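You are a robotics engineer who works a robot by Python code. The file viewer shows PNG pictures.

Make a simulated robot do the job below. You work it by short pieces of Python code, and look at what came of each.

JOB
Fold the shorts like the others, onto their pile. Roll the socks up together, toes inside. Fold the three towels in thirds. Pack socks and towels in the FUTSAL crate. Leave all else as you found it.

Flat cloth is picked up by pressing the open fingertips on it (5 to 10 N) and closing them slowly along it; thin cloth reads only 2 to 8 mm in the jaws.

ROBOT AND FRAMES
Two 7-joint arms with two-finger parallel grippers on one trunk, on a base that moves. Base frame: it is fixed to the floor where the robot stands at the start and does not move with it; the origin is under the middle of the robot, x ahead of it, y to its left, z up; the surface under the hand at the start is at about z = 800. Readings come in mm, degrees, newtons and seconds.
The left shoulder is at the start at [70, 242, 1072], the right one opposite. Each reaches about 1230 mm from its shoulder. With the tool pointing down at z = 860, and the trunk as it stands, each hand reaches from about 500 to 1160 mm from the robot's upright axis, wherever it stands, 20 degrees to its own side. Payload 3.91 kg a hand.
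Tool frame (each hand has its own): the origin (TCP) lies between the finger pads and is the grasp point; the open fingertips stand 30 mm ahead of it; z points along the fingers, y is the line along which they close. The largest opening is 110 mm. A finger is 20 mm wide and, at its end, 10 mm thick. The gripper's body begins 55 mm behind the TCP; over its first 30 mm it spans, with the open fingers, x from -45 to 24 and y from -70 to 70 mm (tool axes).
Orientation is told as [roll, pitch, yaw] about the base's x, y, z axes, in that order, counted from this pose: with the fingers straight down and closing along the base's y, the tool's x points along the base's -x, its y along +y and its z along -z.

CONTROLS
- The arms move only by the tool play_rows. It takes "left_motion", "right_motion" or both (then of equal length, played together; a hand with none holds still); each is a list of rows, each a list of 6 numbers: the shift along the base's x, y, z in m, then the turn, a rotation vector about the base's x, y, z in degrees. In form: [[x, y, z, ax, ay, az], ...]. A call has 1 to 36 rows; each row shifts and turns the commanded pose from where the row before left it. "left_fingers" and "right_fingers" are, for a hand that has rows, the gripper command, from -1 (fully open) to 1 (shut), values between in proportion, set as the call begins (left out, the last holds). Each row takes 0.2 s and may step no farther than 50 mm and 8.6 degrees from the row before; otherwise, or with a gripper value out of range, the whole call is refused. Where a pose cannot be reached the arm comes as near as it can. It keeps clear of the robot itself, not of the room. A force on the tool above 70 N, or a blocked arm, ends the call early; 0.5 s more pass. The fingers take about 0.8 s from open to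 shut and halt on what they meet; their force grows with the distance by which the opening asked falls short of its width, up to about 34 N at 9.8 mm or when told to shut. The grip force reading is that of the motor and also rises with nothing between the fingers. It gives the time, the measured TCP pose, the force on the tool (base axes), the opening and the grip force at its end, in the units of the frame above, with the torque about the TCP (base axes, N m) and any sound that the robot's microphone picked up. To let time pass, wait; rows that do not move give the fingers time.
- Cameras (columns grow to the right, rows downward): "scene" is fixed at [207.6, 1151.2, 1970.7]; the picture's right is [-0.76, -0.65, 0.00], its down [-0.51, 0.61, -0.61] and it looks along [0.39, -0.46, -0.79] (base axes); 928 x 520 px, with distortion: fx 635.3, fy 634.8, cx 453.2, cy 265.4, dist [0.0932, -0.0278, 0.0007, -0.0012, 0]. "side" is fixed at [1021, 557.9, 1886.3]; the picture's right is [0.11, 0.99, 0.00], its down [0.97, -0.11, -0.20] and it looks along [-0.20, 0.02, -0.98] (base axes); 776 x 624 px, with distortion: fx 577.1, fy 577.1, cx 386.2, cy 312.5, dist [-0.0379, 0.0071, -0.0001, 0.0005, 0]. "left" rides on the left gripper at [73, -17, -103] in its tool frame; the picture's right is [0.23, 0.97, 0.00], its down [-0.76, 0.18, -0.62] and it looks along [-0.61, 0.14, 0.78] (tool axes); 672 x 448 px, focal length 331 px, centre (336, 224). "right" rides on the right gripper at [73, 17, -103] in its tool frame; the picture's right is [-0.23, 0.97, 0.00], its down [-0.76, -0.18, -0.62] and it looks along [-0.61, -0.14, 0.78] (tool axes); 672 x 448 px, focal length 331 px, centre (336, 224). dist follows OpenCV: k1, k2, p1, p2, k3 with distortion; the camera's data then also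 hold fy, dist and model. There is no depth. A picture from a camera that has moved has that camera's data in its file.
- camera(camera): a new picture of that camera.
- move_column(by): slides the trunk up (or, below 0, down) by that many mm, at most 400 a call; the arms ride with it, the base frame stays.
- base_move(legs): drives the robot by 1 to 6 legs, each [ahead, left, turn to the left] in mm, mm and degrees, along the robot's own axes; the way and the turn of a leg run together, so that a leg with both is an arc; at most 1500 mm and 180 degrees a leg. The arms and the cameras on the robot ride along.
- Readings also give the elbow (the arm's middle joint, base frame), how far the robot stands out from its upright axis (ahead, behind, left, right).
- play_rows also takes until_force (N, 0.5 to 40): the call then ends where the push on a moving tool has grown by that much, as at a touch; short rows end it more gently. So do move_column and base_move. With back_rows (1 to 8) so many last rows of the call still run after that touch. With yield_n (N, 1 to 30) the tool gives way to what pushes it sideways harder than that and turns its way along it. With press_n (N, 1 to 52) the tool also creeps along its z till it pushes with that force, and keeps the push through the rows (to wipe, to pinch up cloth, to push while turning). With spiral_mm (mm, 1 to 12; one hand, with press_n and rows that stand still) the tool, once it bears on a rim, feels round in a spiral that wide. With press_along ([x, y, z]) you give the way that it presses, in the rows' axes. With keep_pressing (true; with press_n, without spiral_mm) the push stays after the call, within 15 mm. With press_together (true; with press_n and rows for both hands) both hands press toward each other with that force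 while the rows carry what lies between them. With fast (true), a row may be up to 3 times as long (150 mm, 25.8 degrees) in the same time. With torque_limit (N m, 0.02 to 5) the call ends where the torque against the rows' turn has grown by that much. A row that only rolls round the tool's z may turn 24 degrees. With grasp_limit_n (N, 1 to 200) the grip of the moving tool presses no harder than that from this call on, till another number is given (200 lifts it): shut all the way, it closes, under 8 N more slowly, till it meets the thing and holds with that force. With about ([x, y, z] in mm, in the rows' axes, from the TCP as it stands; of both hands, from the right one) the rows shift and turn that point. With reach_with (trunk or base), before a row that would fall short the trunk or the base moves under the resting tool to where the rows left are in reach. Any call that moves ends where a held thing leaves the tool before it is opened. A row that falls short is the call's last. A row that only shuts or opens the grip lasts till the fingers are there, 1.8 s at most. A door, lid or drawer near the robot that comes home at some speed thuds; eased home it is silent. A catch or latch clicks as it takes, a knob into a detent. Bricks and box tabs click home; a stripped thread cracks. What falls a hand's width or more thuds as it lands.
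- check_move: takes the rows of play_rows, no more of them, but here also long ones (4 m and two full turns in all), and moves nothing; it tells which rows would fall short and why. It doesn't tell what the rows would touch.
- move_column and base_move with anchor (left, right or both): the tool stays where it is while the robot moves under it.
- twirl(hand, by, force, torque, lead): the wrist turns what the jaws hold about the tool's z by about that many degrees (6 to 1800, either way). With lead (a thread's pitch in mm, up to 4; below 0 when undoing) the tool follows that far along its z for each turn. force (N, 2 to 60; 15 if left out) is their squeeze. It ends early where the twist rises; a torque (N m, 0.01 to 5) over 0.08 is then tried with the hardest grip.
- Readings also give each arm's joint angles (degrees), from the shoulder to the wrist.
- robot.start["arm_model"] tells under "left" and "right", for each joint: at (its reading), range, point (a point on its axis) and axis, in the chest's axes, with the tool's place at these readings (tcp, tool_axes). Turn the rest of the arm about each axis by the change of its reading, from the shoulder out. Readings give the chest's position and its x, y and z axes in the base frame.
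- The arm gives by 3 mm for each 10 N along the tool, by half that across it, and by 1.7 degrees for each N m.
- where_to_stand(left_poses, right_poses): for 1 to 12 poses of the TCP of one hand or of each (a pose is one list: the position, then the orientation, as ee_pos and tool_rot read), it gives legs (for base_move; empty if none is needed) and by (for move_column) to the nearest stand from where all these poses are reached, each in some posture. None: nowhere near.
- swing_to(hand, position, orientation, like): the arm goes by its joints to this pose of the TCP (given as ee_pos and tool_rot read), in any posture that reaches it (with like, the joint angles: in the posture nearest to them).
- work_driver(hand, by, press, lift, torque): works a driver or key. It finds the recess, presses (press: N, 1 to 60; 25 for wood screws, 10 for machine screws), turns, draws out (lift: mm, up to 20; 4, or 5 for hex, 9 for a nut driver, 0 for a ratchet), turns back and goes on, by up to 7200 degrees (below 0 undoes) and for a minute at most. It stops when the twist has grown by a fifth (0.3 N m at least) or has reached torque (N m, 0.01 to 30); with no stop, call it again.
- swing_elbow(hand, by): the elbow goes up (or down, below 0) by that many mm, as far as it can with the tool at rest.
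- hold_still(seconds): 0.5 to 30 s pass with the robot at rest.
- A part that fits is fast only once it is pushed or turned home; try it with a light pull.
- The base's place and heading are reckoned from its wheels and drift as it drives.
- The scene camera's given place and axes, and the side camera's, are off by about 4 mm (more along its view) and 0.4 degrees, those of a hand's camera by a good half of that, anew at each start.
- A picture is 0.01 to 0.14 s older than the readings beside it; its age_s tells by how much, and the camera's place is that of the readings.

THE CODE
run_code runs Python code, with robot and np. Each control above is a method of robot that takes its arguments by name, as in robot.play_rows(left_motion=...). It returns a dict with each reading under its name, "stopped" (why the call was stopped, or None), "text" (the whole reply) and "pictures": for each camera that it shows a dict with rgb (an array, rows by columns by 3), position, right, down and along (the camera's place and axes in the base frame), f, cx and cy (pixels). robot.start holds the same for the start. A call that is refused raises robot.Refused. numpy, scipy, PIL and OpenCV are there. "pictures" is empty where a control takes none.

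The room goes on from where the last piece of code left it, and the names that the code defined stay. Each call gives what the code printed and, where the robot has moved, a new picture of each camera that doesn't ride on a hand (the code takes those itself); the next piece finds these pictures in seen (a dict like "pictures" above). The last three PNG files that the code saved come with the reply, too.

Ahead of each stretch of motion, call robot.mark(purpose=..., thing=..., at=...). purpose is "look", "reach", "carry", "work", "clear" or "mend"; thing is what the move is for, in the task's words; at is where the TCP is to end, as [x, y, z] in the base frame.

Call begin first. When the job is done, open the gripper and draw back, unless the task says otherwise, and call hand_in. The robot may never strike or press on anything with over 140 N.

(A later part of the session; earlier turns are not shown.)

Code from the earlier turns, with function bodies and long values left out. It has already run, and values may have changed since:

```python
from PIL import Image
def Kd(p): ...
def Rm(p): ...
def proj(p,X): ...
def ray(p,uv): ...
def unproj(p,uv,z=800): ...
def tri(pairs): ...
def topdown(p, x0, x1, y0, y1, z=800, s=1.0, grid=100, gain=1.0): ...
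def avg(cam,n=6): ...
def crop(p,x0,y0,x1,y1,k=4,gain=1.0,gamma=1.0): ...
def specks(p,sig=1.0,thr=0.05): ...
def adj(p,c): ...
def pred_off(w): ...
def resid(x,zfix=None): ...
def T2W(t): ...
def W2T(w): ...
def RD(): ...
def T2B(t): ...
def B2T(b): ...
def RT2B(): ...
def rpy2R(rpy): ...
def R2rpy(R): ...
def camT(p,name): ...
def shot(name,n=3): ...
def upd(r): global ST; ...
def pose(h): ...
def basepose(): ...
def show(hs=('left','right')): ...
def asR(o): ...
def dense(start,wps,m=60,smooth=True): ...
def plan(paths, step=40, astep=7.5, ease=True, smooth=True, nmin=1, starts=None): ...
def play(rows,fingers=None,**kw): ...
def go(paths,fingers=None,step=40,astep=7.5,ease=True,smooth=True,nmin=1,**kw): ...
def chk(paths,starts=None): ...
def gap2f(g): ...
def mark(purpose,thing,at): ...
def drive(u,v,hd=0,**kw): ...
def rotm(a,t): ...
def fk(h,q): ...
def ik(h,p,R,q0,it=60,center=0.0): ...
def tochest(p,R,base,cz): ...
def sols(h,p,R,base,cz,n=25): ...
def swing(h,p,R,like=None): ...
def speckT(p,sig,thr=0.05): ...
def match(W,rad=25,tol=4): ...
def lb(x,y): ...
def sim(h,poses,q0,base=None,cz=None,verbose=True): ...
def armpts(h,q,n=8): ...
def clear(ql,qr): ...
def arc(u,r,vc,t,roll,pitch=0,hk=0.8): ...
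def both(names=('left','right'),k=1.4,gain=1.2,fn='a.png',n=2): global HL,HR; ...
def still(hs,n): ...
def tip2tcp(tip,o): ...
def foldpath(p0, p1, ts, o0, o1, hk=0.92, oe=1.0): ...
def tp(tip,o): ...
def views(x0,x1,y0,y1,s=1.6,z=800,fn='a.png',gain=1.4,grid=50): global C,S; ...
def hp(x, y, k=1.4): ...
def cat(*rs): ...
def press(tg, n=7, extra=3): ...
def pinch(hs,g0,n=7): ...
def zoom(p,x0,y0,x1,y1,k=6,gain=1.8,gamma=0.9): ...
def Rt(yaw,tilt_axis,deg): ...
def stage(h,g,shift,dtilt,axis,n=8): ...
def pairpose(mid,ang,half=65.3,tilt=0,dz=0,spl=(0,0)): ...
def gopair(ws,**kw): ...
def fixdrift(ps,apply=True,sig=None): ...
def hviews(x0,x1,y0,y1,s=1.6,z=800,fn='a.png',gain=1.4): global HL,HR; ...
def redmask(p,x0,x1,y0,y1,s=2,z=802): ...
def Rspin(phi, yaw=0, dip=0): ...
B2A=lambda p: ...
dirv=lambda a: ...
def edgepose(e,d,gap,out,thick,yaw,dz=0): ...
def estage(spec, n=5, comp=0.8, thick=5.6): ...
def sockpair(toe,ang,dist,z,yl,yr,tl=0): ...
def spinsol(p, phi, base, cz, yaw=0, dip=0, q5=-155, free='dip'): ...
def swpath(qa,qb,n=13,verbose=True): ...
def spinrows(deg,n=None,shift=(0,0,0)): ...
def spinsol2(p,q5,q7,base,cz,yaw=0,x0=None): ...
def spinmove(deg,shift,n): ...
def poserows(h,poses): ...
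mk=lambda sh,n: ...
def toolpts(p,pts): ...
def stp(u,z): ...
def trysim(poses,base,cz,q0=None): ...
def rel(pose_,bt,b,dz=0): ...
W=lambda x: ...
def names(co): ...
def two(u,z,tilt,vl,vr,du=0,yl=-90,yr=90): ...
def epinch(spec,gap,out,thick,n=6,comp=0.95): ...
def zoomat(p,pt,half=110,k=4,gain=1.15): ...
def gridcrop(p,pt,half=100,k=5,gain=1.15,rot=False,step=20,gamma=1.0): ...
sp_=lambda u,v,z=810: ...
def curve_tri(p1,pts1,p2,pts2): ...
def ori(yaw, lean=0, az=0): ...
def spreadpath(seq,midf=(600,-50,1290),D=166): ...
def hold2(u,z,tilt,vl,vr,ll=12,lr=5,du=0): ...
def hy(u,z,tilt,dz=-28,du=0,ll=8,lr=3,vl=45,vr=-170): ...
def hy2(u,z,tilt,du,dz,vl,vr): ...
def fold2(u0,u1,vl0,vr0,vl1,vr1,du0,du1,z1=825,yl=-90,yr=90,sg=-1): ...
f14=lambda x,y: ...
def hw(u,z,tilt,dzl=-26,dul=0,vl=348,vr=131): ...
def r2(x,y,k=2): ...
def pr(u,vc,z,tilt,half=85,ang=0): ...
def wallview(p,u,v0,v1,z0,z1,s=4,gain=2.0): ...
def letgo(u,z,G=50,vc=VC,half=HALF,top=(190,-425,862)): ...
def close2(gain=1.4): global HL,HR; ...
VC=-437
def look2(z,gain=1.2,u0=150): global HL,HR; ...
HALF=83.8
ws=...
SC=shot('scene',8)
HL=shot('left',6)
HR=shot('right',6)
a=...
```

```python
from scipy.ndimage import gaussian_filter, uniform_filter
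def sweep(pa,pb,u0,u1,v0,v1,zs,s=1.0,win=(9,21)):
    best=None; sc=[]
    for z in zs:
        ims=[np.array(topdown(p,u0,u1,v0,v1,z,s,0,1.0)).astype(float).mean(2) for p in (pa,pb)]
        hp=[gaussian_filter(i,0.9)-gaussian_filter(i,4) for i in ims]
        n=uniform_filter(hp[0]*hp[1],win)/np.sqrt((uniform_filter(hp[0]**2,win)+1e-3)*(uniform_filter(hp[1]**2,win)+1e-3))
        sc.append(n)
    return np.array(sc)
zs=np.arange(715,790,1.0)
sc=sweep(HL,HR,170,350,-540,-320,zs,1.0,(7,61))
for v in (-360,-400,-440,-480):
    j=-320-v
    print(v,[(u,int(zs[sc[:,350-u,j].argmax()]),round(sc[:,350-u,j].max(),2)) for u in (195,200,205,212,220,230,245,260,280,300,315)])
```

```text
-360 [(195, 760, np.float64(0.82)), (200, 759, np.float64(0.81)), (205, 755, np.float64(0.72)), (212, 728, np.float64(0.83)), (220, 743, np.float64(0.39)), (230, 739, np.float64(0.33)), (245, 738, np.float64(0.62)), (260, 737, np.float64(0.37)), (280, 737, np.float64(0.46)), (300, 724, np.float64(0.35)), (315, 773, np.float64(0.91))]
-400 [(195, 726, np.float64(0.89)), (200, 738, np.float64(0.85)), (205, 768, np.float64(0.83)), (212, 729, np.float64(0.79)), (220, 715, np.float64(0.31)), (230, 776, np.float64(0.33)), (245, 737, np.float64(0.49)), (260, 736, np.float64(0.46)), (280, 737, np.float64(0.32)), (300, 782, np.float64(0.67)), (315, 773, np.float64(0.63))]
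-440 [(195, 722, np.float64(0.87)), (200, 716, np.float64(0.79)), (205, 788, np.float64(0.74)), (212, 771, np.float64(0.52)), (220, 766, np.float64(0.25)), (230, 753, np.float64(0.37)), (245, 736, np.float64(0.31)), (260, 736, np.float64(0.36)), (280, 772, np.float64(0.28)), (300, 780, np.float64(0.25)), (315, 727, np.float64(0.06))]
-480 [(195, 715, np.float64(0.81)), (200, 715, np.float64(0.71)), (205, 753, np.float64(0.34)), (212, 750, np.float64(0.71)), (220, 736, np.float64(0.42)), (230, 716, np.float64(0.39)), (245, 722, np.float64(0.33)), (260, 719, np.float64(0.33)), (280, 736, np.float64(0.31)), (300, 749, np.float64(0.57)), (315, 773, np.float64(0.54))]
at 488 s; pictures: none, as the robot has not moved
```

```python
HALF=72; VC=-437
ws=[pairpose([204,-434,805],0,HALF+3,-10),pairpose([206,VC,738],0,HALF,-10)]
mark('mend','teal towel (ridge at its near edge)',ws[-1][0][0])
gopair(ws,step=26,astep=6)
show()
close2(1.6)
```

```text
t 490.3 stopped None base [-4.000e+02 -1.777e+02  3.000e-01] chest z 1358.4
left [ 201.5 -365.7  768.2] [  9.9  -0.1 -90.2] F [0.2 0.2 0.2] gap 51.4 grip 0.1 q [79, 2, -123, 94, 62, -60, 16] elb [ 196.   56. 1236.]
right [ 200.6 -510.1  766.9] [-9.7  0.  90.3] F [-0.5 -0.1 -0.7] gap 52.2 grip 0.1 q [55, 61, -95, 113, 48, -60, -26] elb [ -92. -875. 1189.]
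at 490 s; pictures: scene, side, b.png
```

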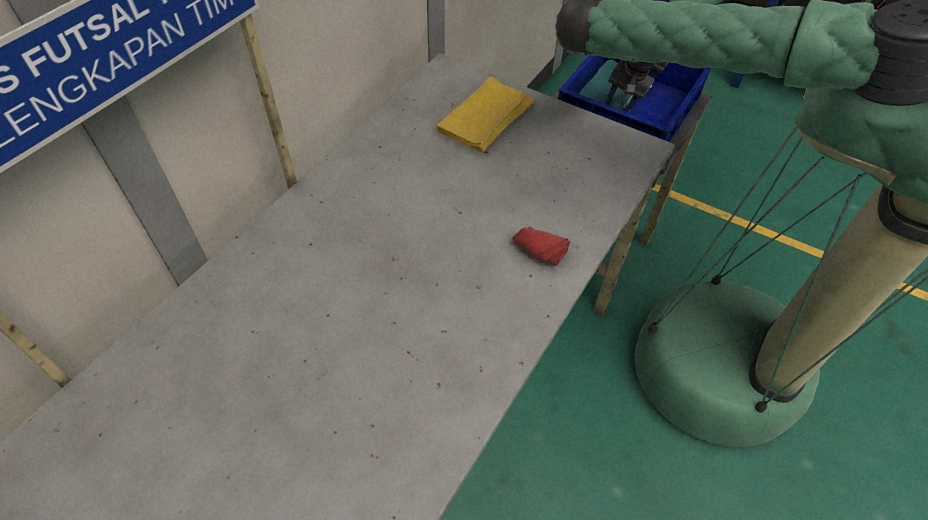

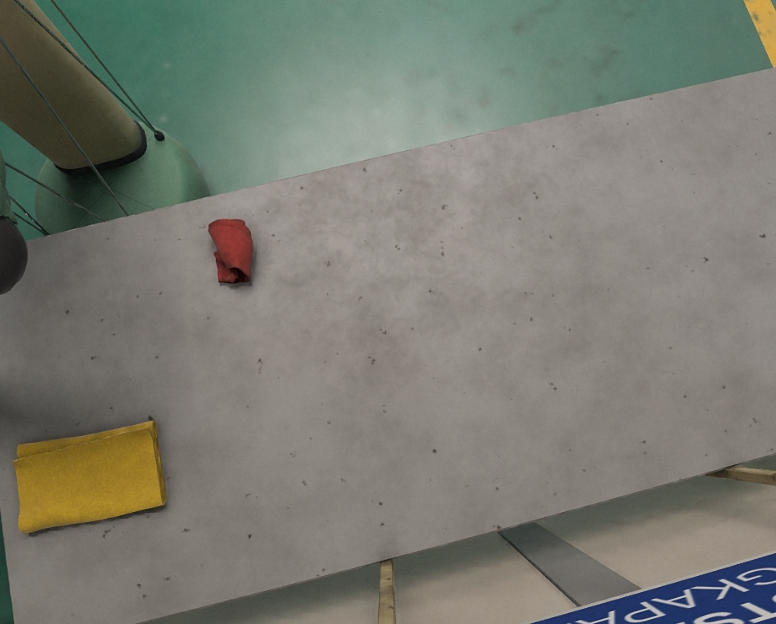

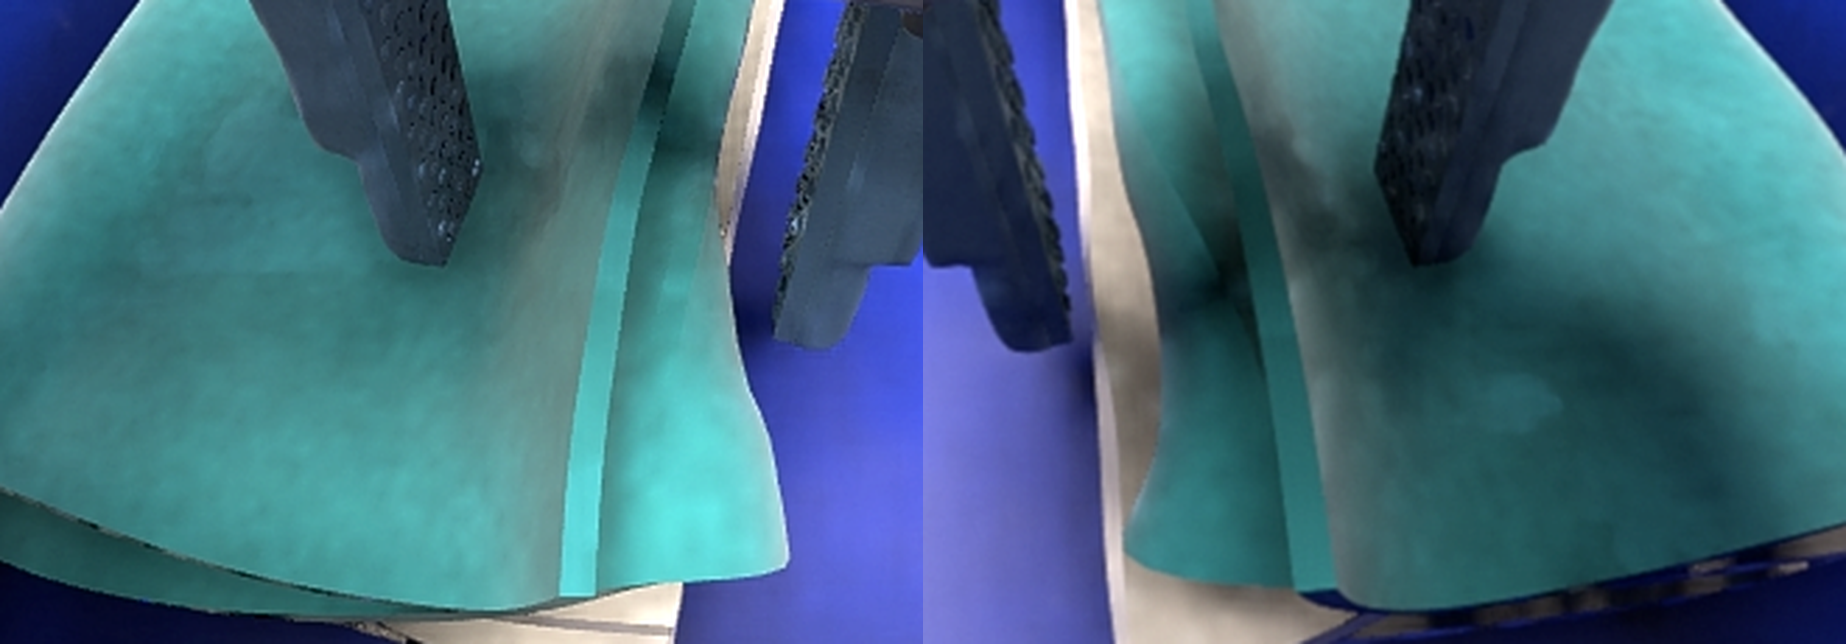

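```python
ws=[pairpose([207,VC,737.5],0,HALF,-10),pairpose([208.5,VC,736.5],0,HALF,-10),pairpose([210,VC,736],0,HALF,-10),pairpose([210,VC,736],0,HALF,-10)]
rows={'left':poserows('left',[w[0] for w in ws]),'right':poserows('right',[w[1] for w in ws])}
play(rows,{'left':1,'right':1})
show()
close2(1.6)
```

```text
t 491.9 stopped None base [-4.000e+02 -1.777e+02  3.000e-01] chest z 1358.4
left [ 204.6 -365.3  765.8] [  9.9  -0.2 -89.7] F [ 0.5 -0.4  1.9] gap 10.4 grip 33.4 q [79, 2, -123, 94, 62, -60, 16] elb [ 195.   58. 1233.]
right [ 204.8 -509.1  765.5] [-10.   -0.2  89.8] F [-0.7  0.3  0.5] gap 8.1 grip 26.3 q [55, 61, -95, 112, 48, -60, -26] elb [ -90. -873. 1187.]
at 492 s; pictures: scene, side, b.png
```

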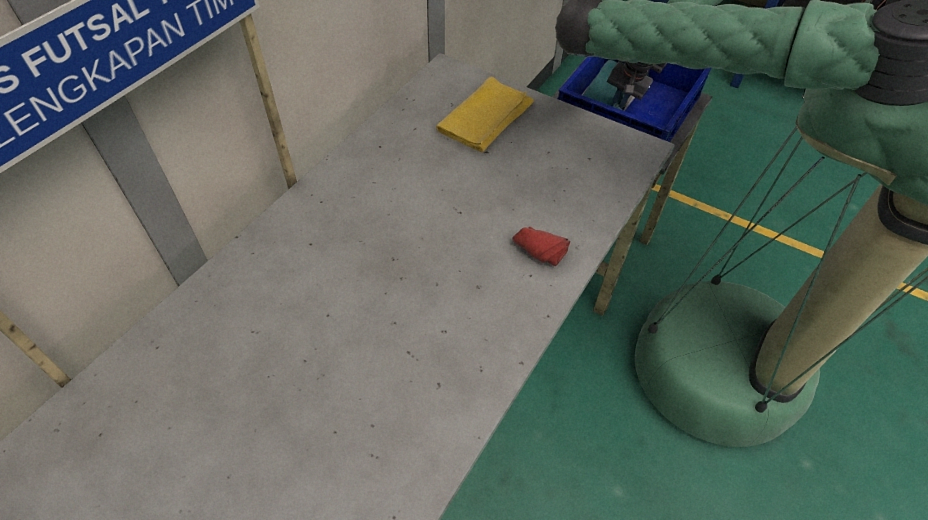

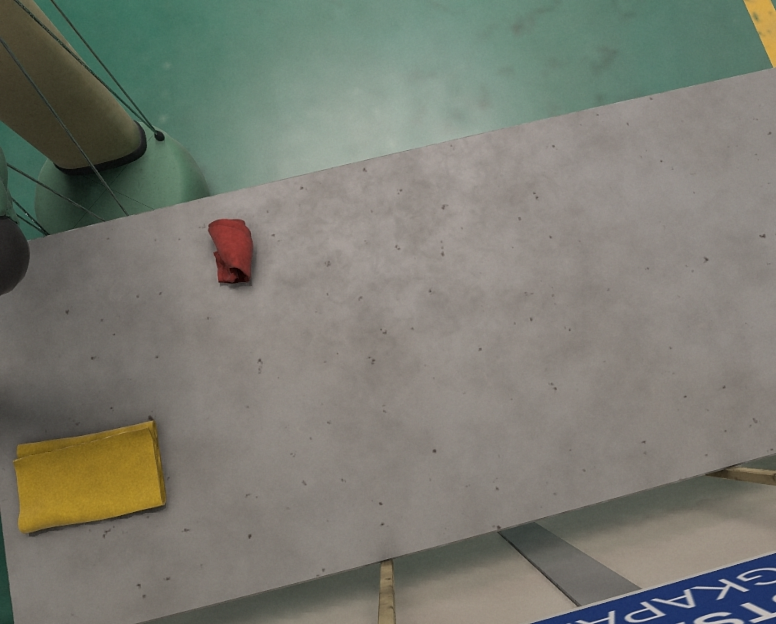

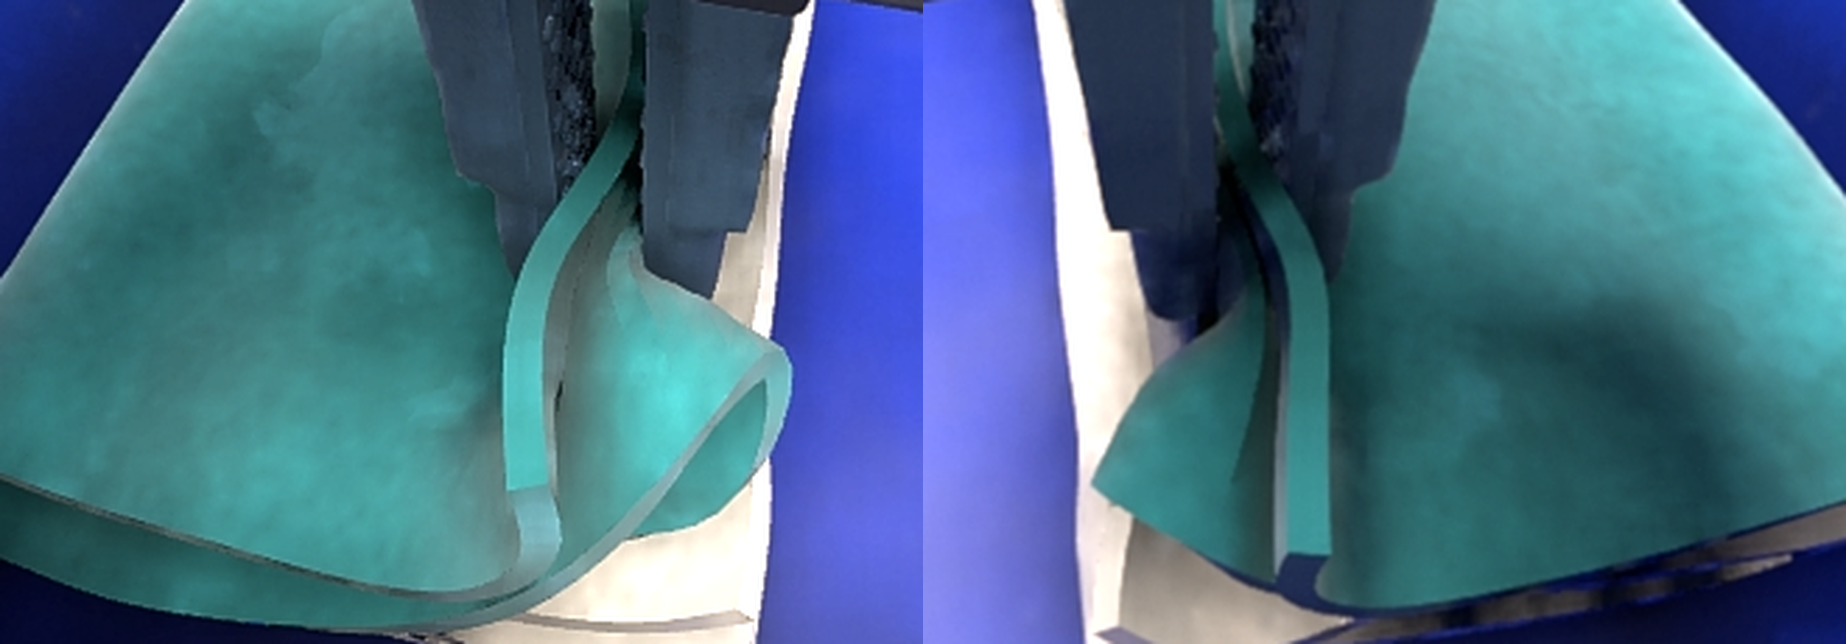

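```python
HALF=71.6
ws=[pairpose([219,VC,780],0,HALF,-8),pairpose([243,VC,825],0,HALF,-5),pairpose([250,VC,862],0,HALF,-2),pairpose([228,VC,880],0,HALF,1),pairpose([202,VC,872],0,HALF,3)]
mark('mend','teal towel (lay it anew)',pairpose([297,VC,742],0,HALF,8)[0][0])
gopair(ws,step=20,astep=5)
show()
look2(725,1.3,120)
```

```text
t 494.5 stopped None base [-4.000e+02 -1.777e+02  3.000e-01] chest z 1357.1
left [ 203.5 -365.4  902.2] [ -2.7   0.2 -90.2] F [ 0.4 -0.5  0. ] gap 9.6 grip 31.3 q [87, 6, -115, 99, 84, -65, 4] elb [ 207.   92. 1310.]
right [ 203.6 -509.1  901.8] [ 2.9  0.1 90. ] F [-0.3  0.  -1.4] gap 8.1 grip 26.1 q [65, 64, -91, 118, 71, -76, -33] elb [ -85. -888. 1243.]
at 496 s; pictures: scene, side, b.png, a.png
```

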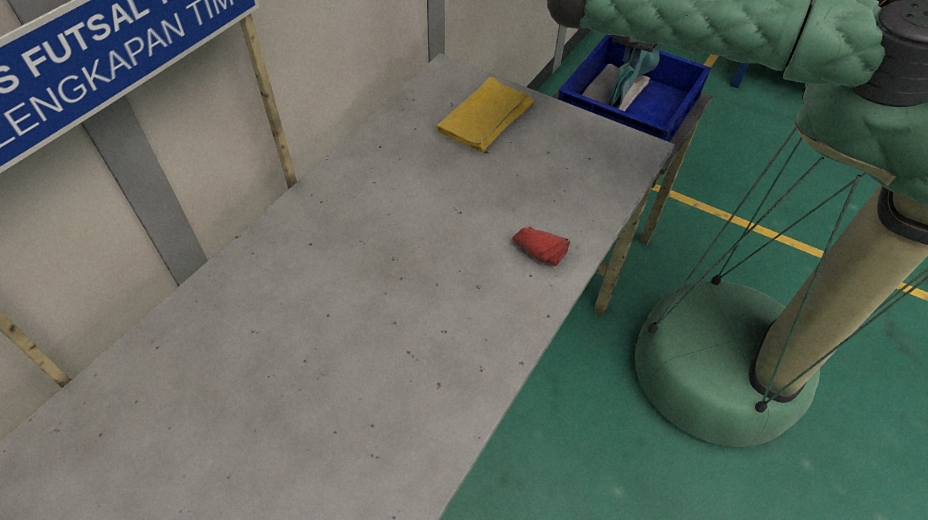

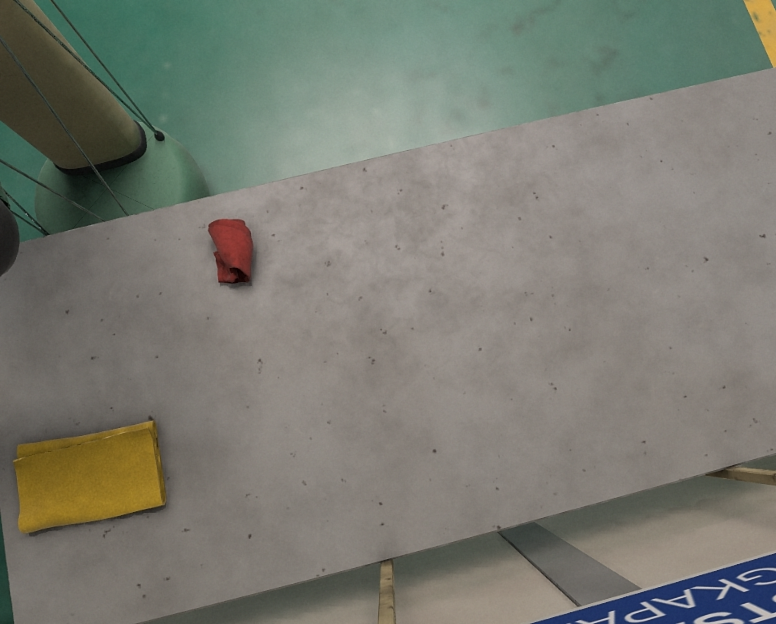

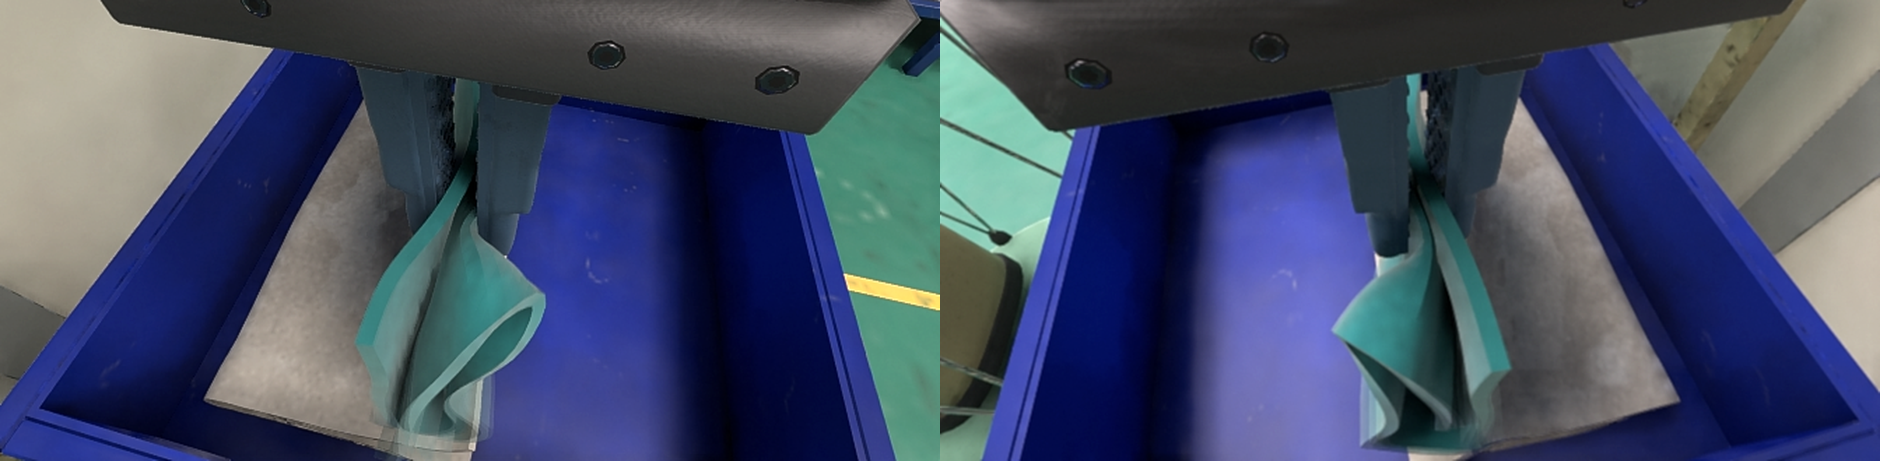

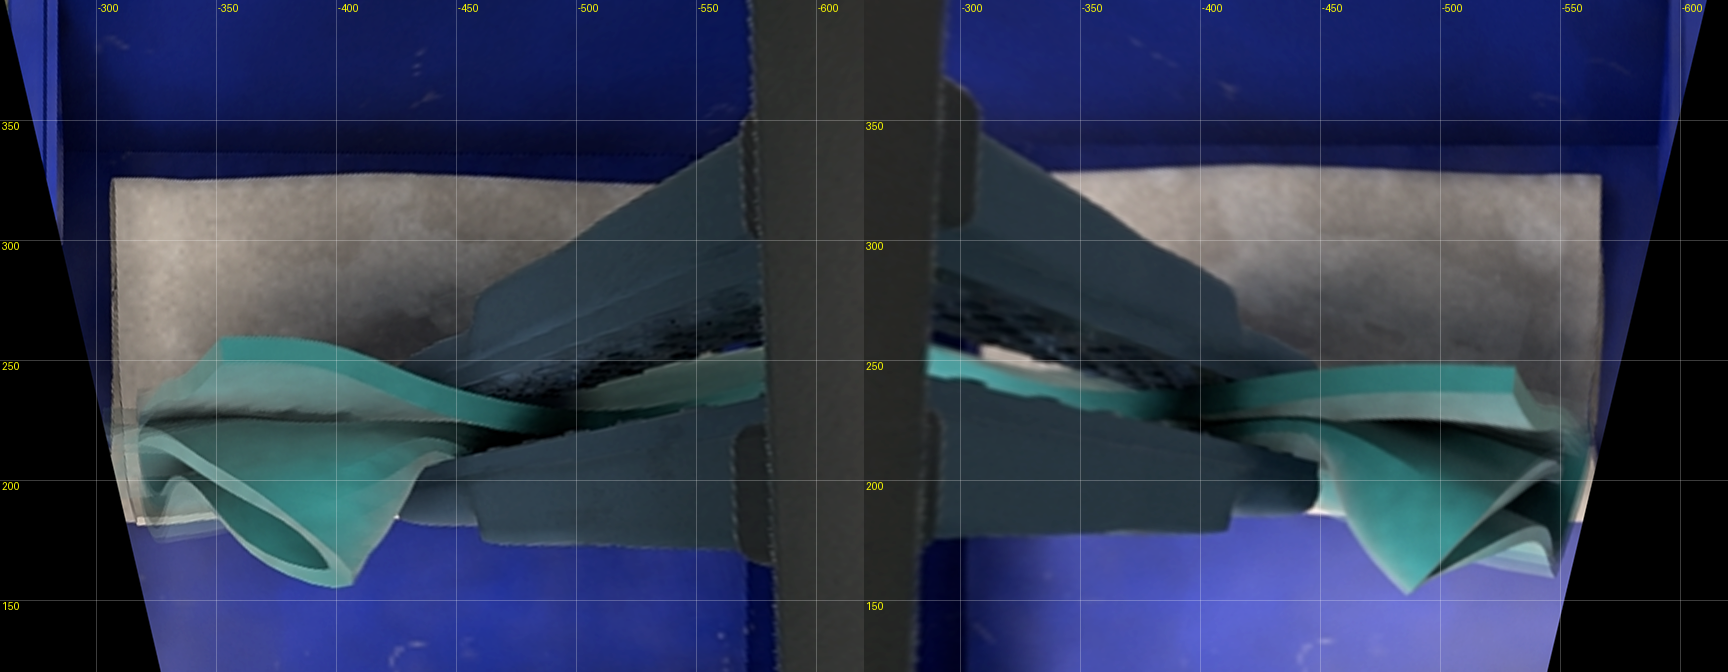

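```python
ws=[pairpose([204,VC,848],0,HALF,4),pairpose([228,VC,832],0,HALF,6),pairpose([258,VC,809],0,HALF,8),pairpose([283,VC,778],0,HALF,9),pairpose([296,VC,746],0,HALF,9)]
gopair(ws,step=18,astep=5)
show()
look2(738,1.3,120)
```

```text
t 499.8 stopped None base [-4.000e+02 -1.777e+02  3.000e-01] chest z 1359.1
left [ 300.  -366.   776.8] [ -9.3  -0.1 -90.1] F [-0.3 -0.9  2.5] gap 9.6 grip 31.5 q [76, 3, -115, 75, 91, -64, -17] elb [ 190.   57. 1212.]
right [ 300.4 -507.9  776.1] [ 8.8  0.1 89.9] F [ 0.   0.  -0.4] gap 8.1 grip 26.5 q [61, 51, -93, 94, 75, -73, -44] elb [ -10. -818. 1182.]
at 500 s; pictures: scene, side, b.png, a.png
```

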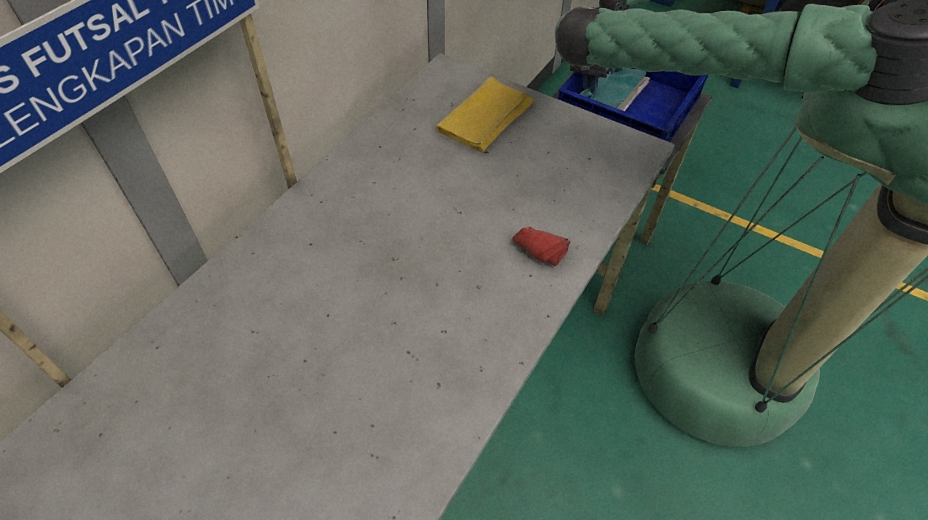

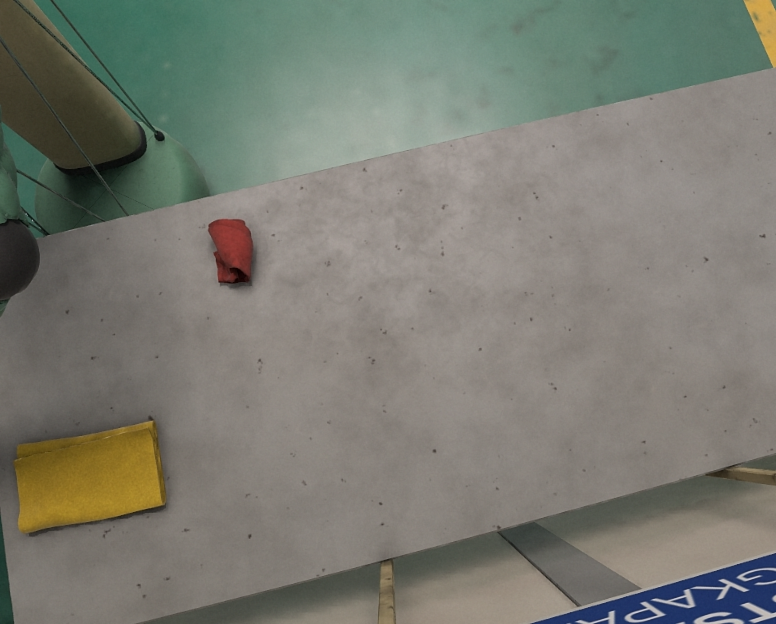

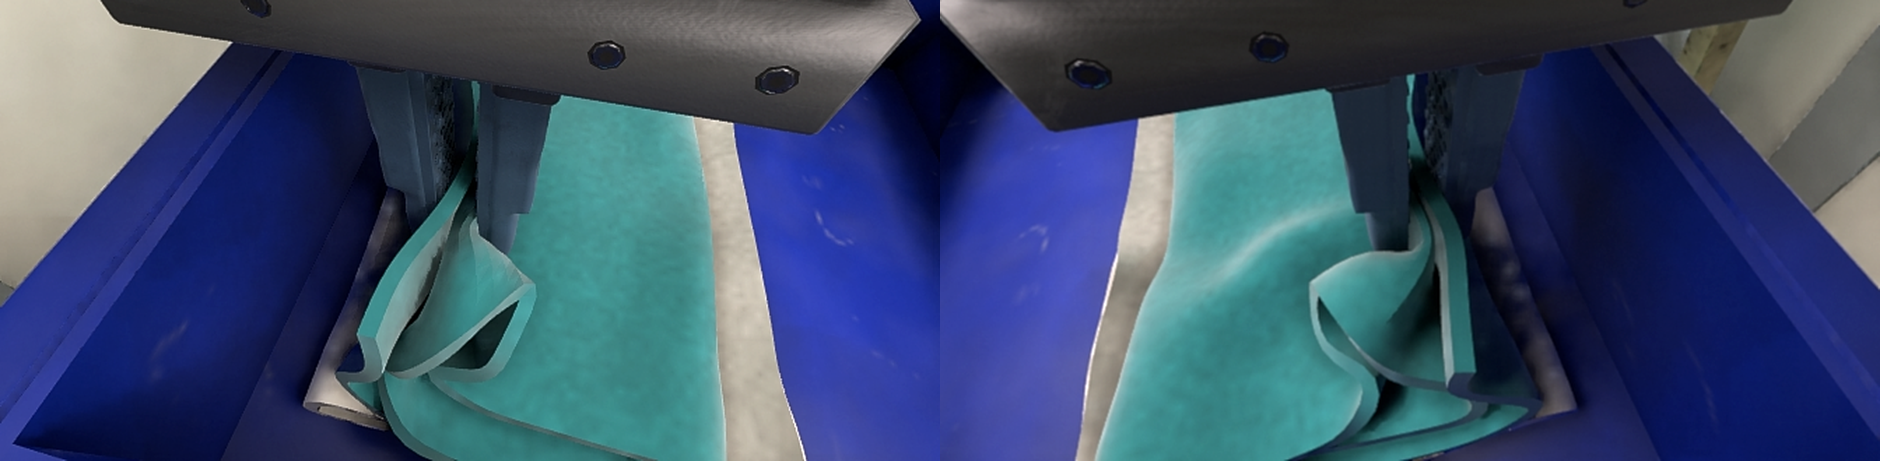

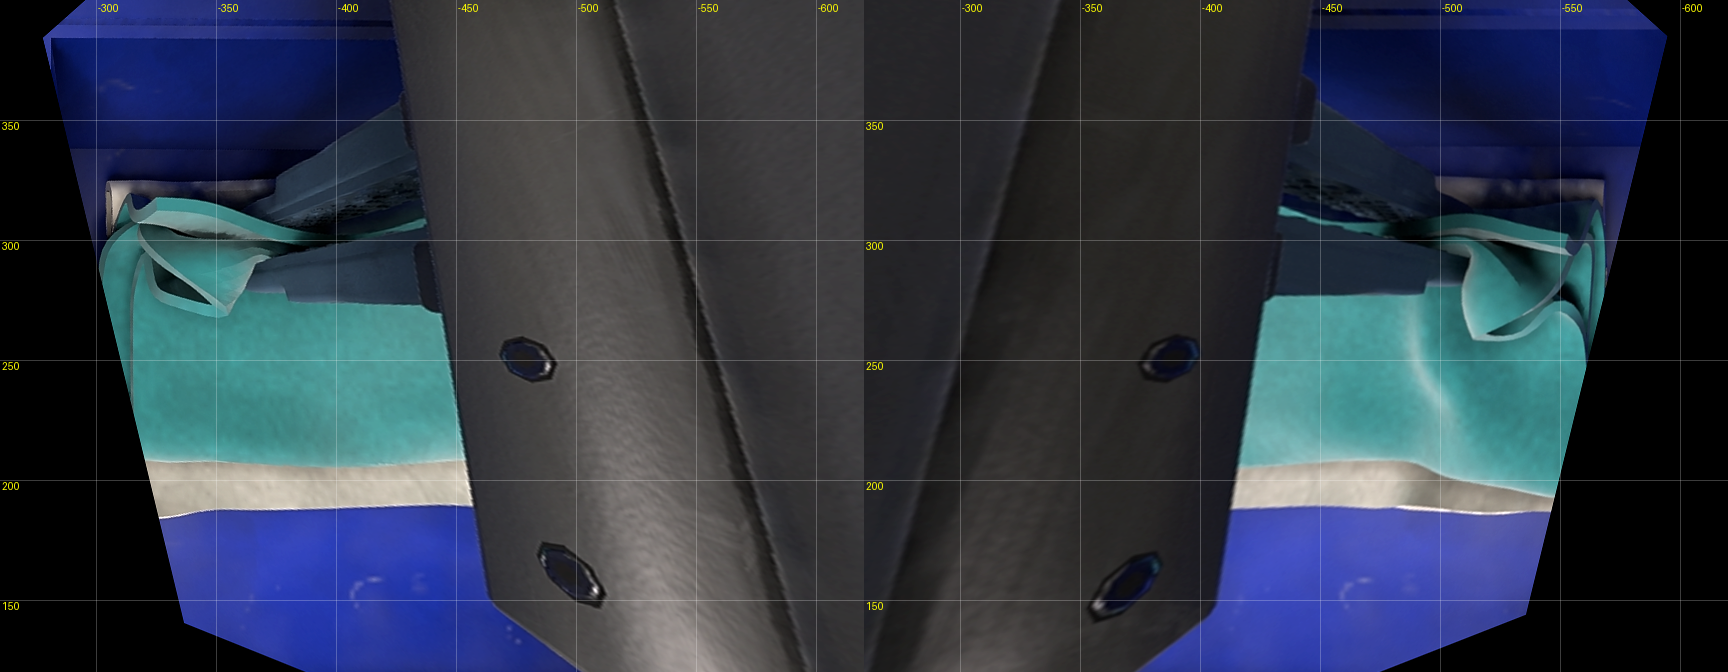

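```python
ws=[pairpose([283,VC,779],0,HALF,9),pairpose([256,VC,814],0,HALF,8),pairpose([222,VC,844],0,HALF,6),pairpose([197,VC,861],0,HALF,4),pairpose([184,VC,863],0,HALF,3)]
gopair(ws,step=15,astep=5)
show()
HL=shot('left',1); HR=shot('right',1)
look2(725,1.3,120)
```

```text
t 503.0 stopped None base [-4.000e+02 -1.777e+02  3.000e-01] chest z 1358.8
left [ 185.3 -364.8  891. ] [ -2.9   0.  -89.8] F [ 0.  -0.5  0. ] gap 9.6 grip 30.8 q [86, 6, -116, 100, 83, -65, 6] elb [ 206.   91. 1302.]
right [ 185.7 -509.2  892.8] [ 3.5 -0.2 89.9] F [ 0.1  0.4 -1.1] gap 8.1 grip 26.4 q [64, 65, -92, 119, 70, -76, -32] elb [ -92. -892. 1242.]
at 504 s; pictures: scene, side, b.png, a.png
```

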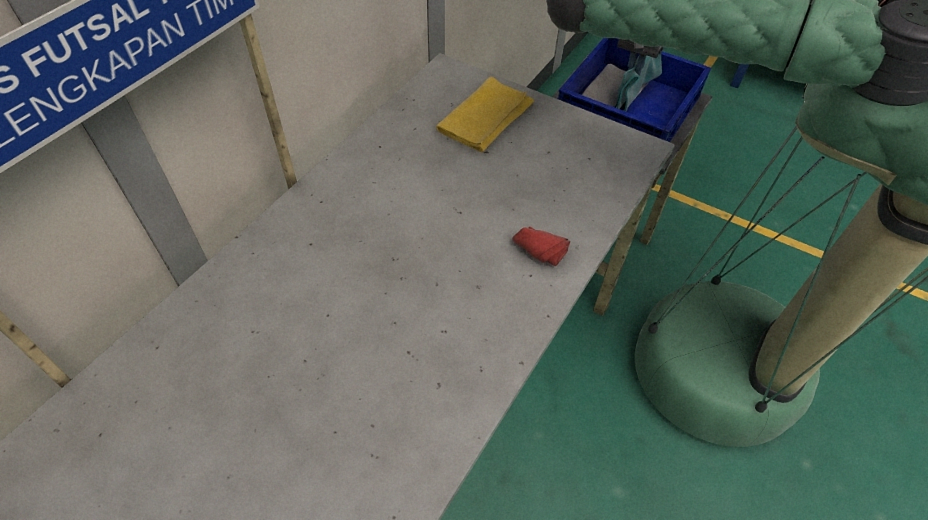

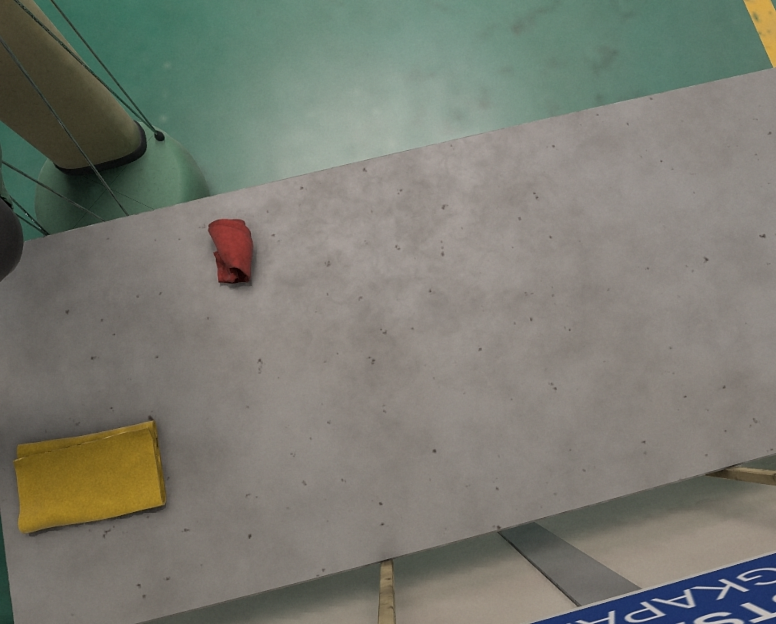

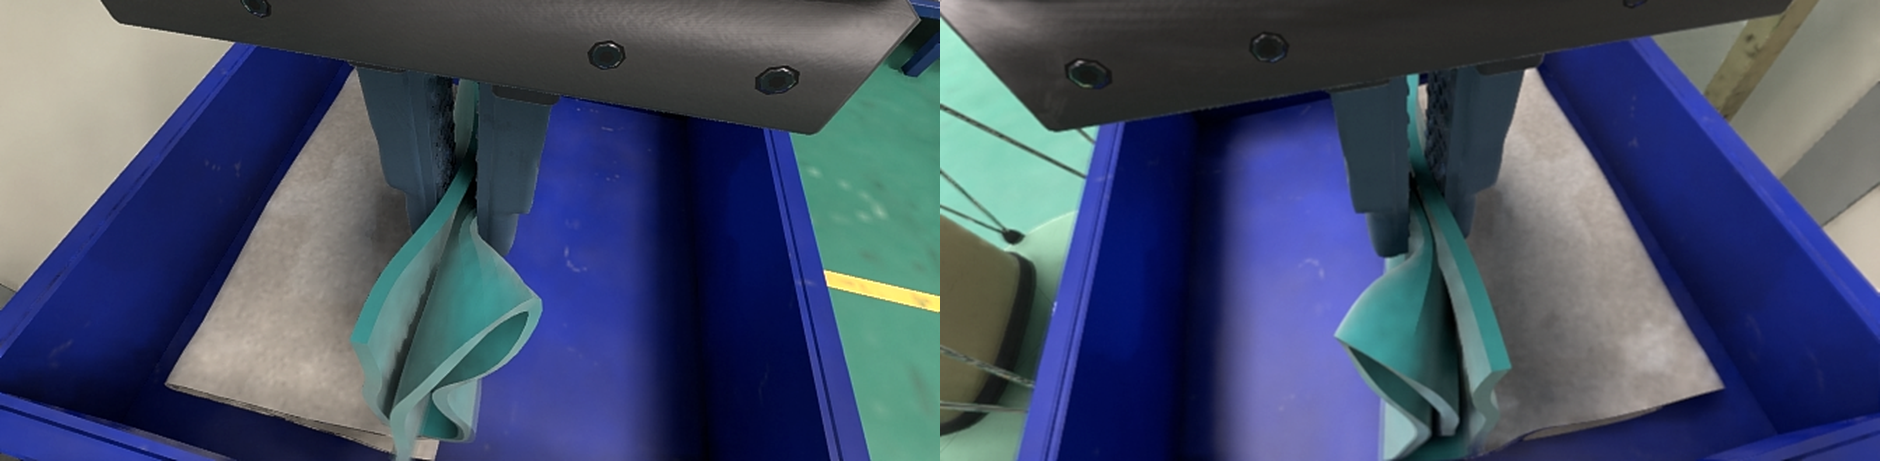

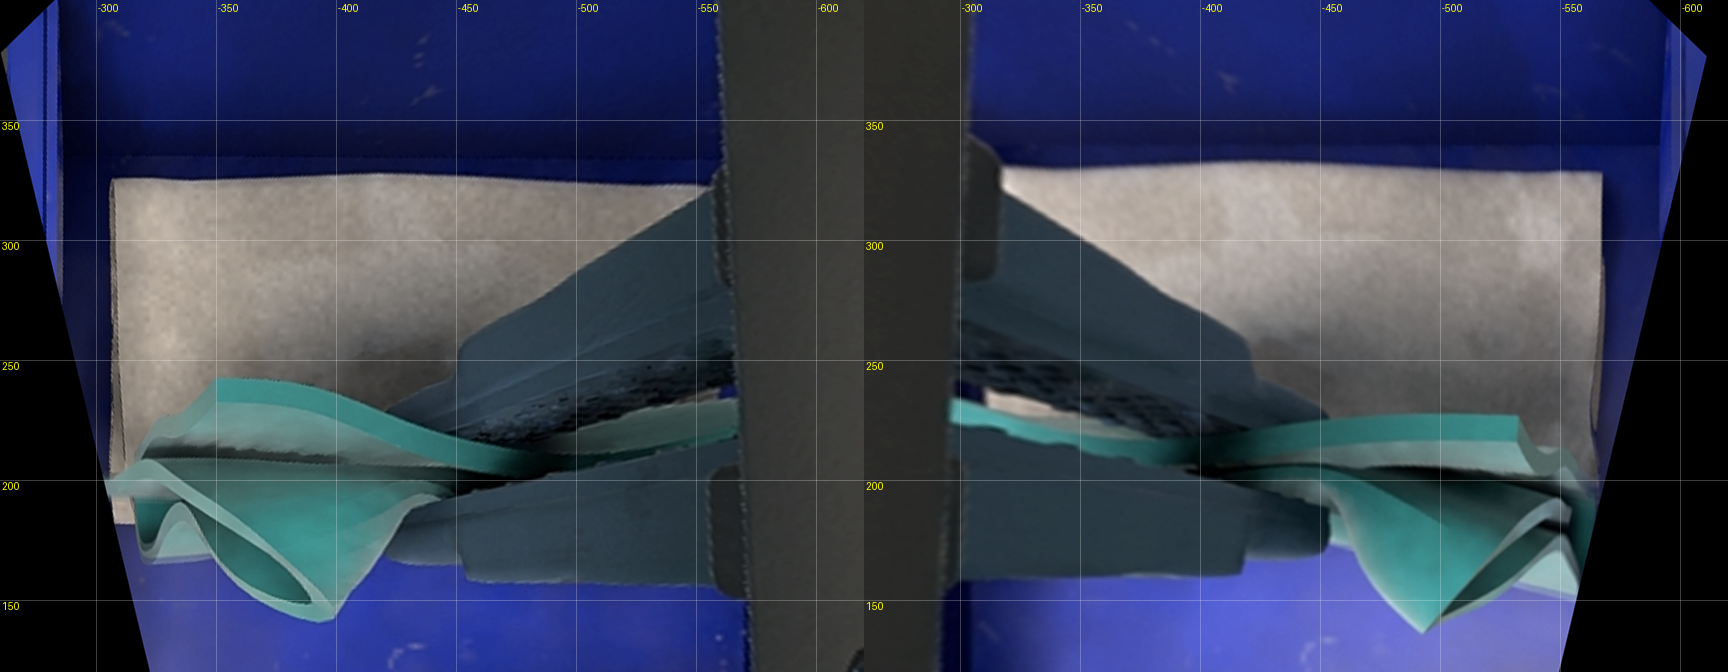

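```python
ws=[pairpose([186,VC,847],0,HALF,4),pairpose([209,VC,831],0,HALF,6),pairpose([239,VC,808],0,HALF,8),pairpose([268,VC,779],0,HALF,11),pairpose([291,VC,751],0,HALF,13)]
gopair(ws,step=18,astep=5)
show()
look2(738,1.3,120)
```

```text
t 507.5 stopped None base [-4.000e+02 -1.777e+02  3.000e-01] chest z 1358.6
left [ 297.5 -365.5  780.5] [-12.6   0.1 -90. ] F [ 0.1 -0.2  0.4] gap 9.6 grip 31.3 q [75, 3, -114, 74, 94, -66, -19] elb [ 188.   59. 1207.]
right [ 297.1 -507.9  780.1] [12.3  0.2 90. ] F [-0.3 -0.3 -0.4] gap 8.1 grip 26.6 q [62, 51, -93, 94, 78, -75, -45] elb [  -5. -815. 1183.]
at 508 s; pictures: scene, side, b.png, a.png
```

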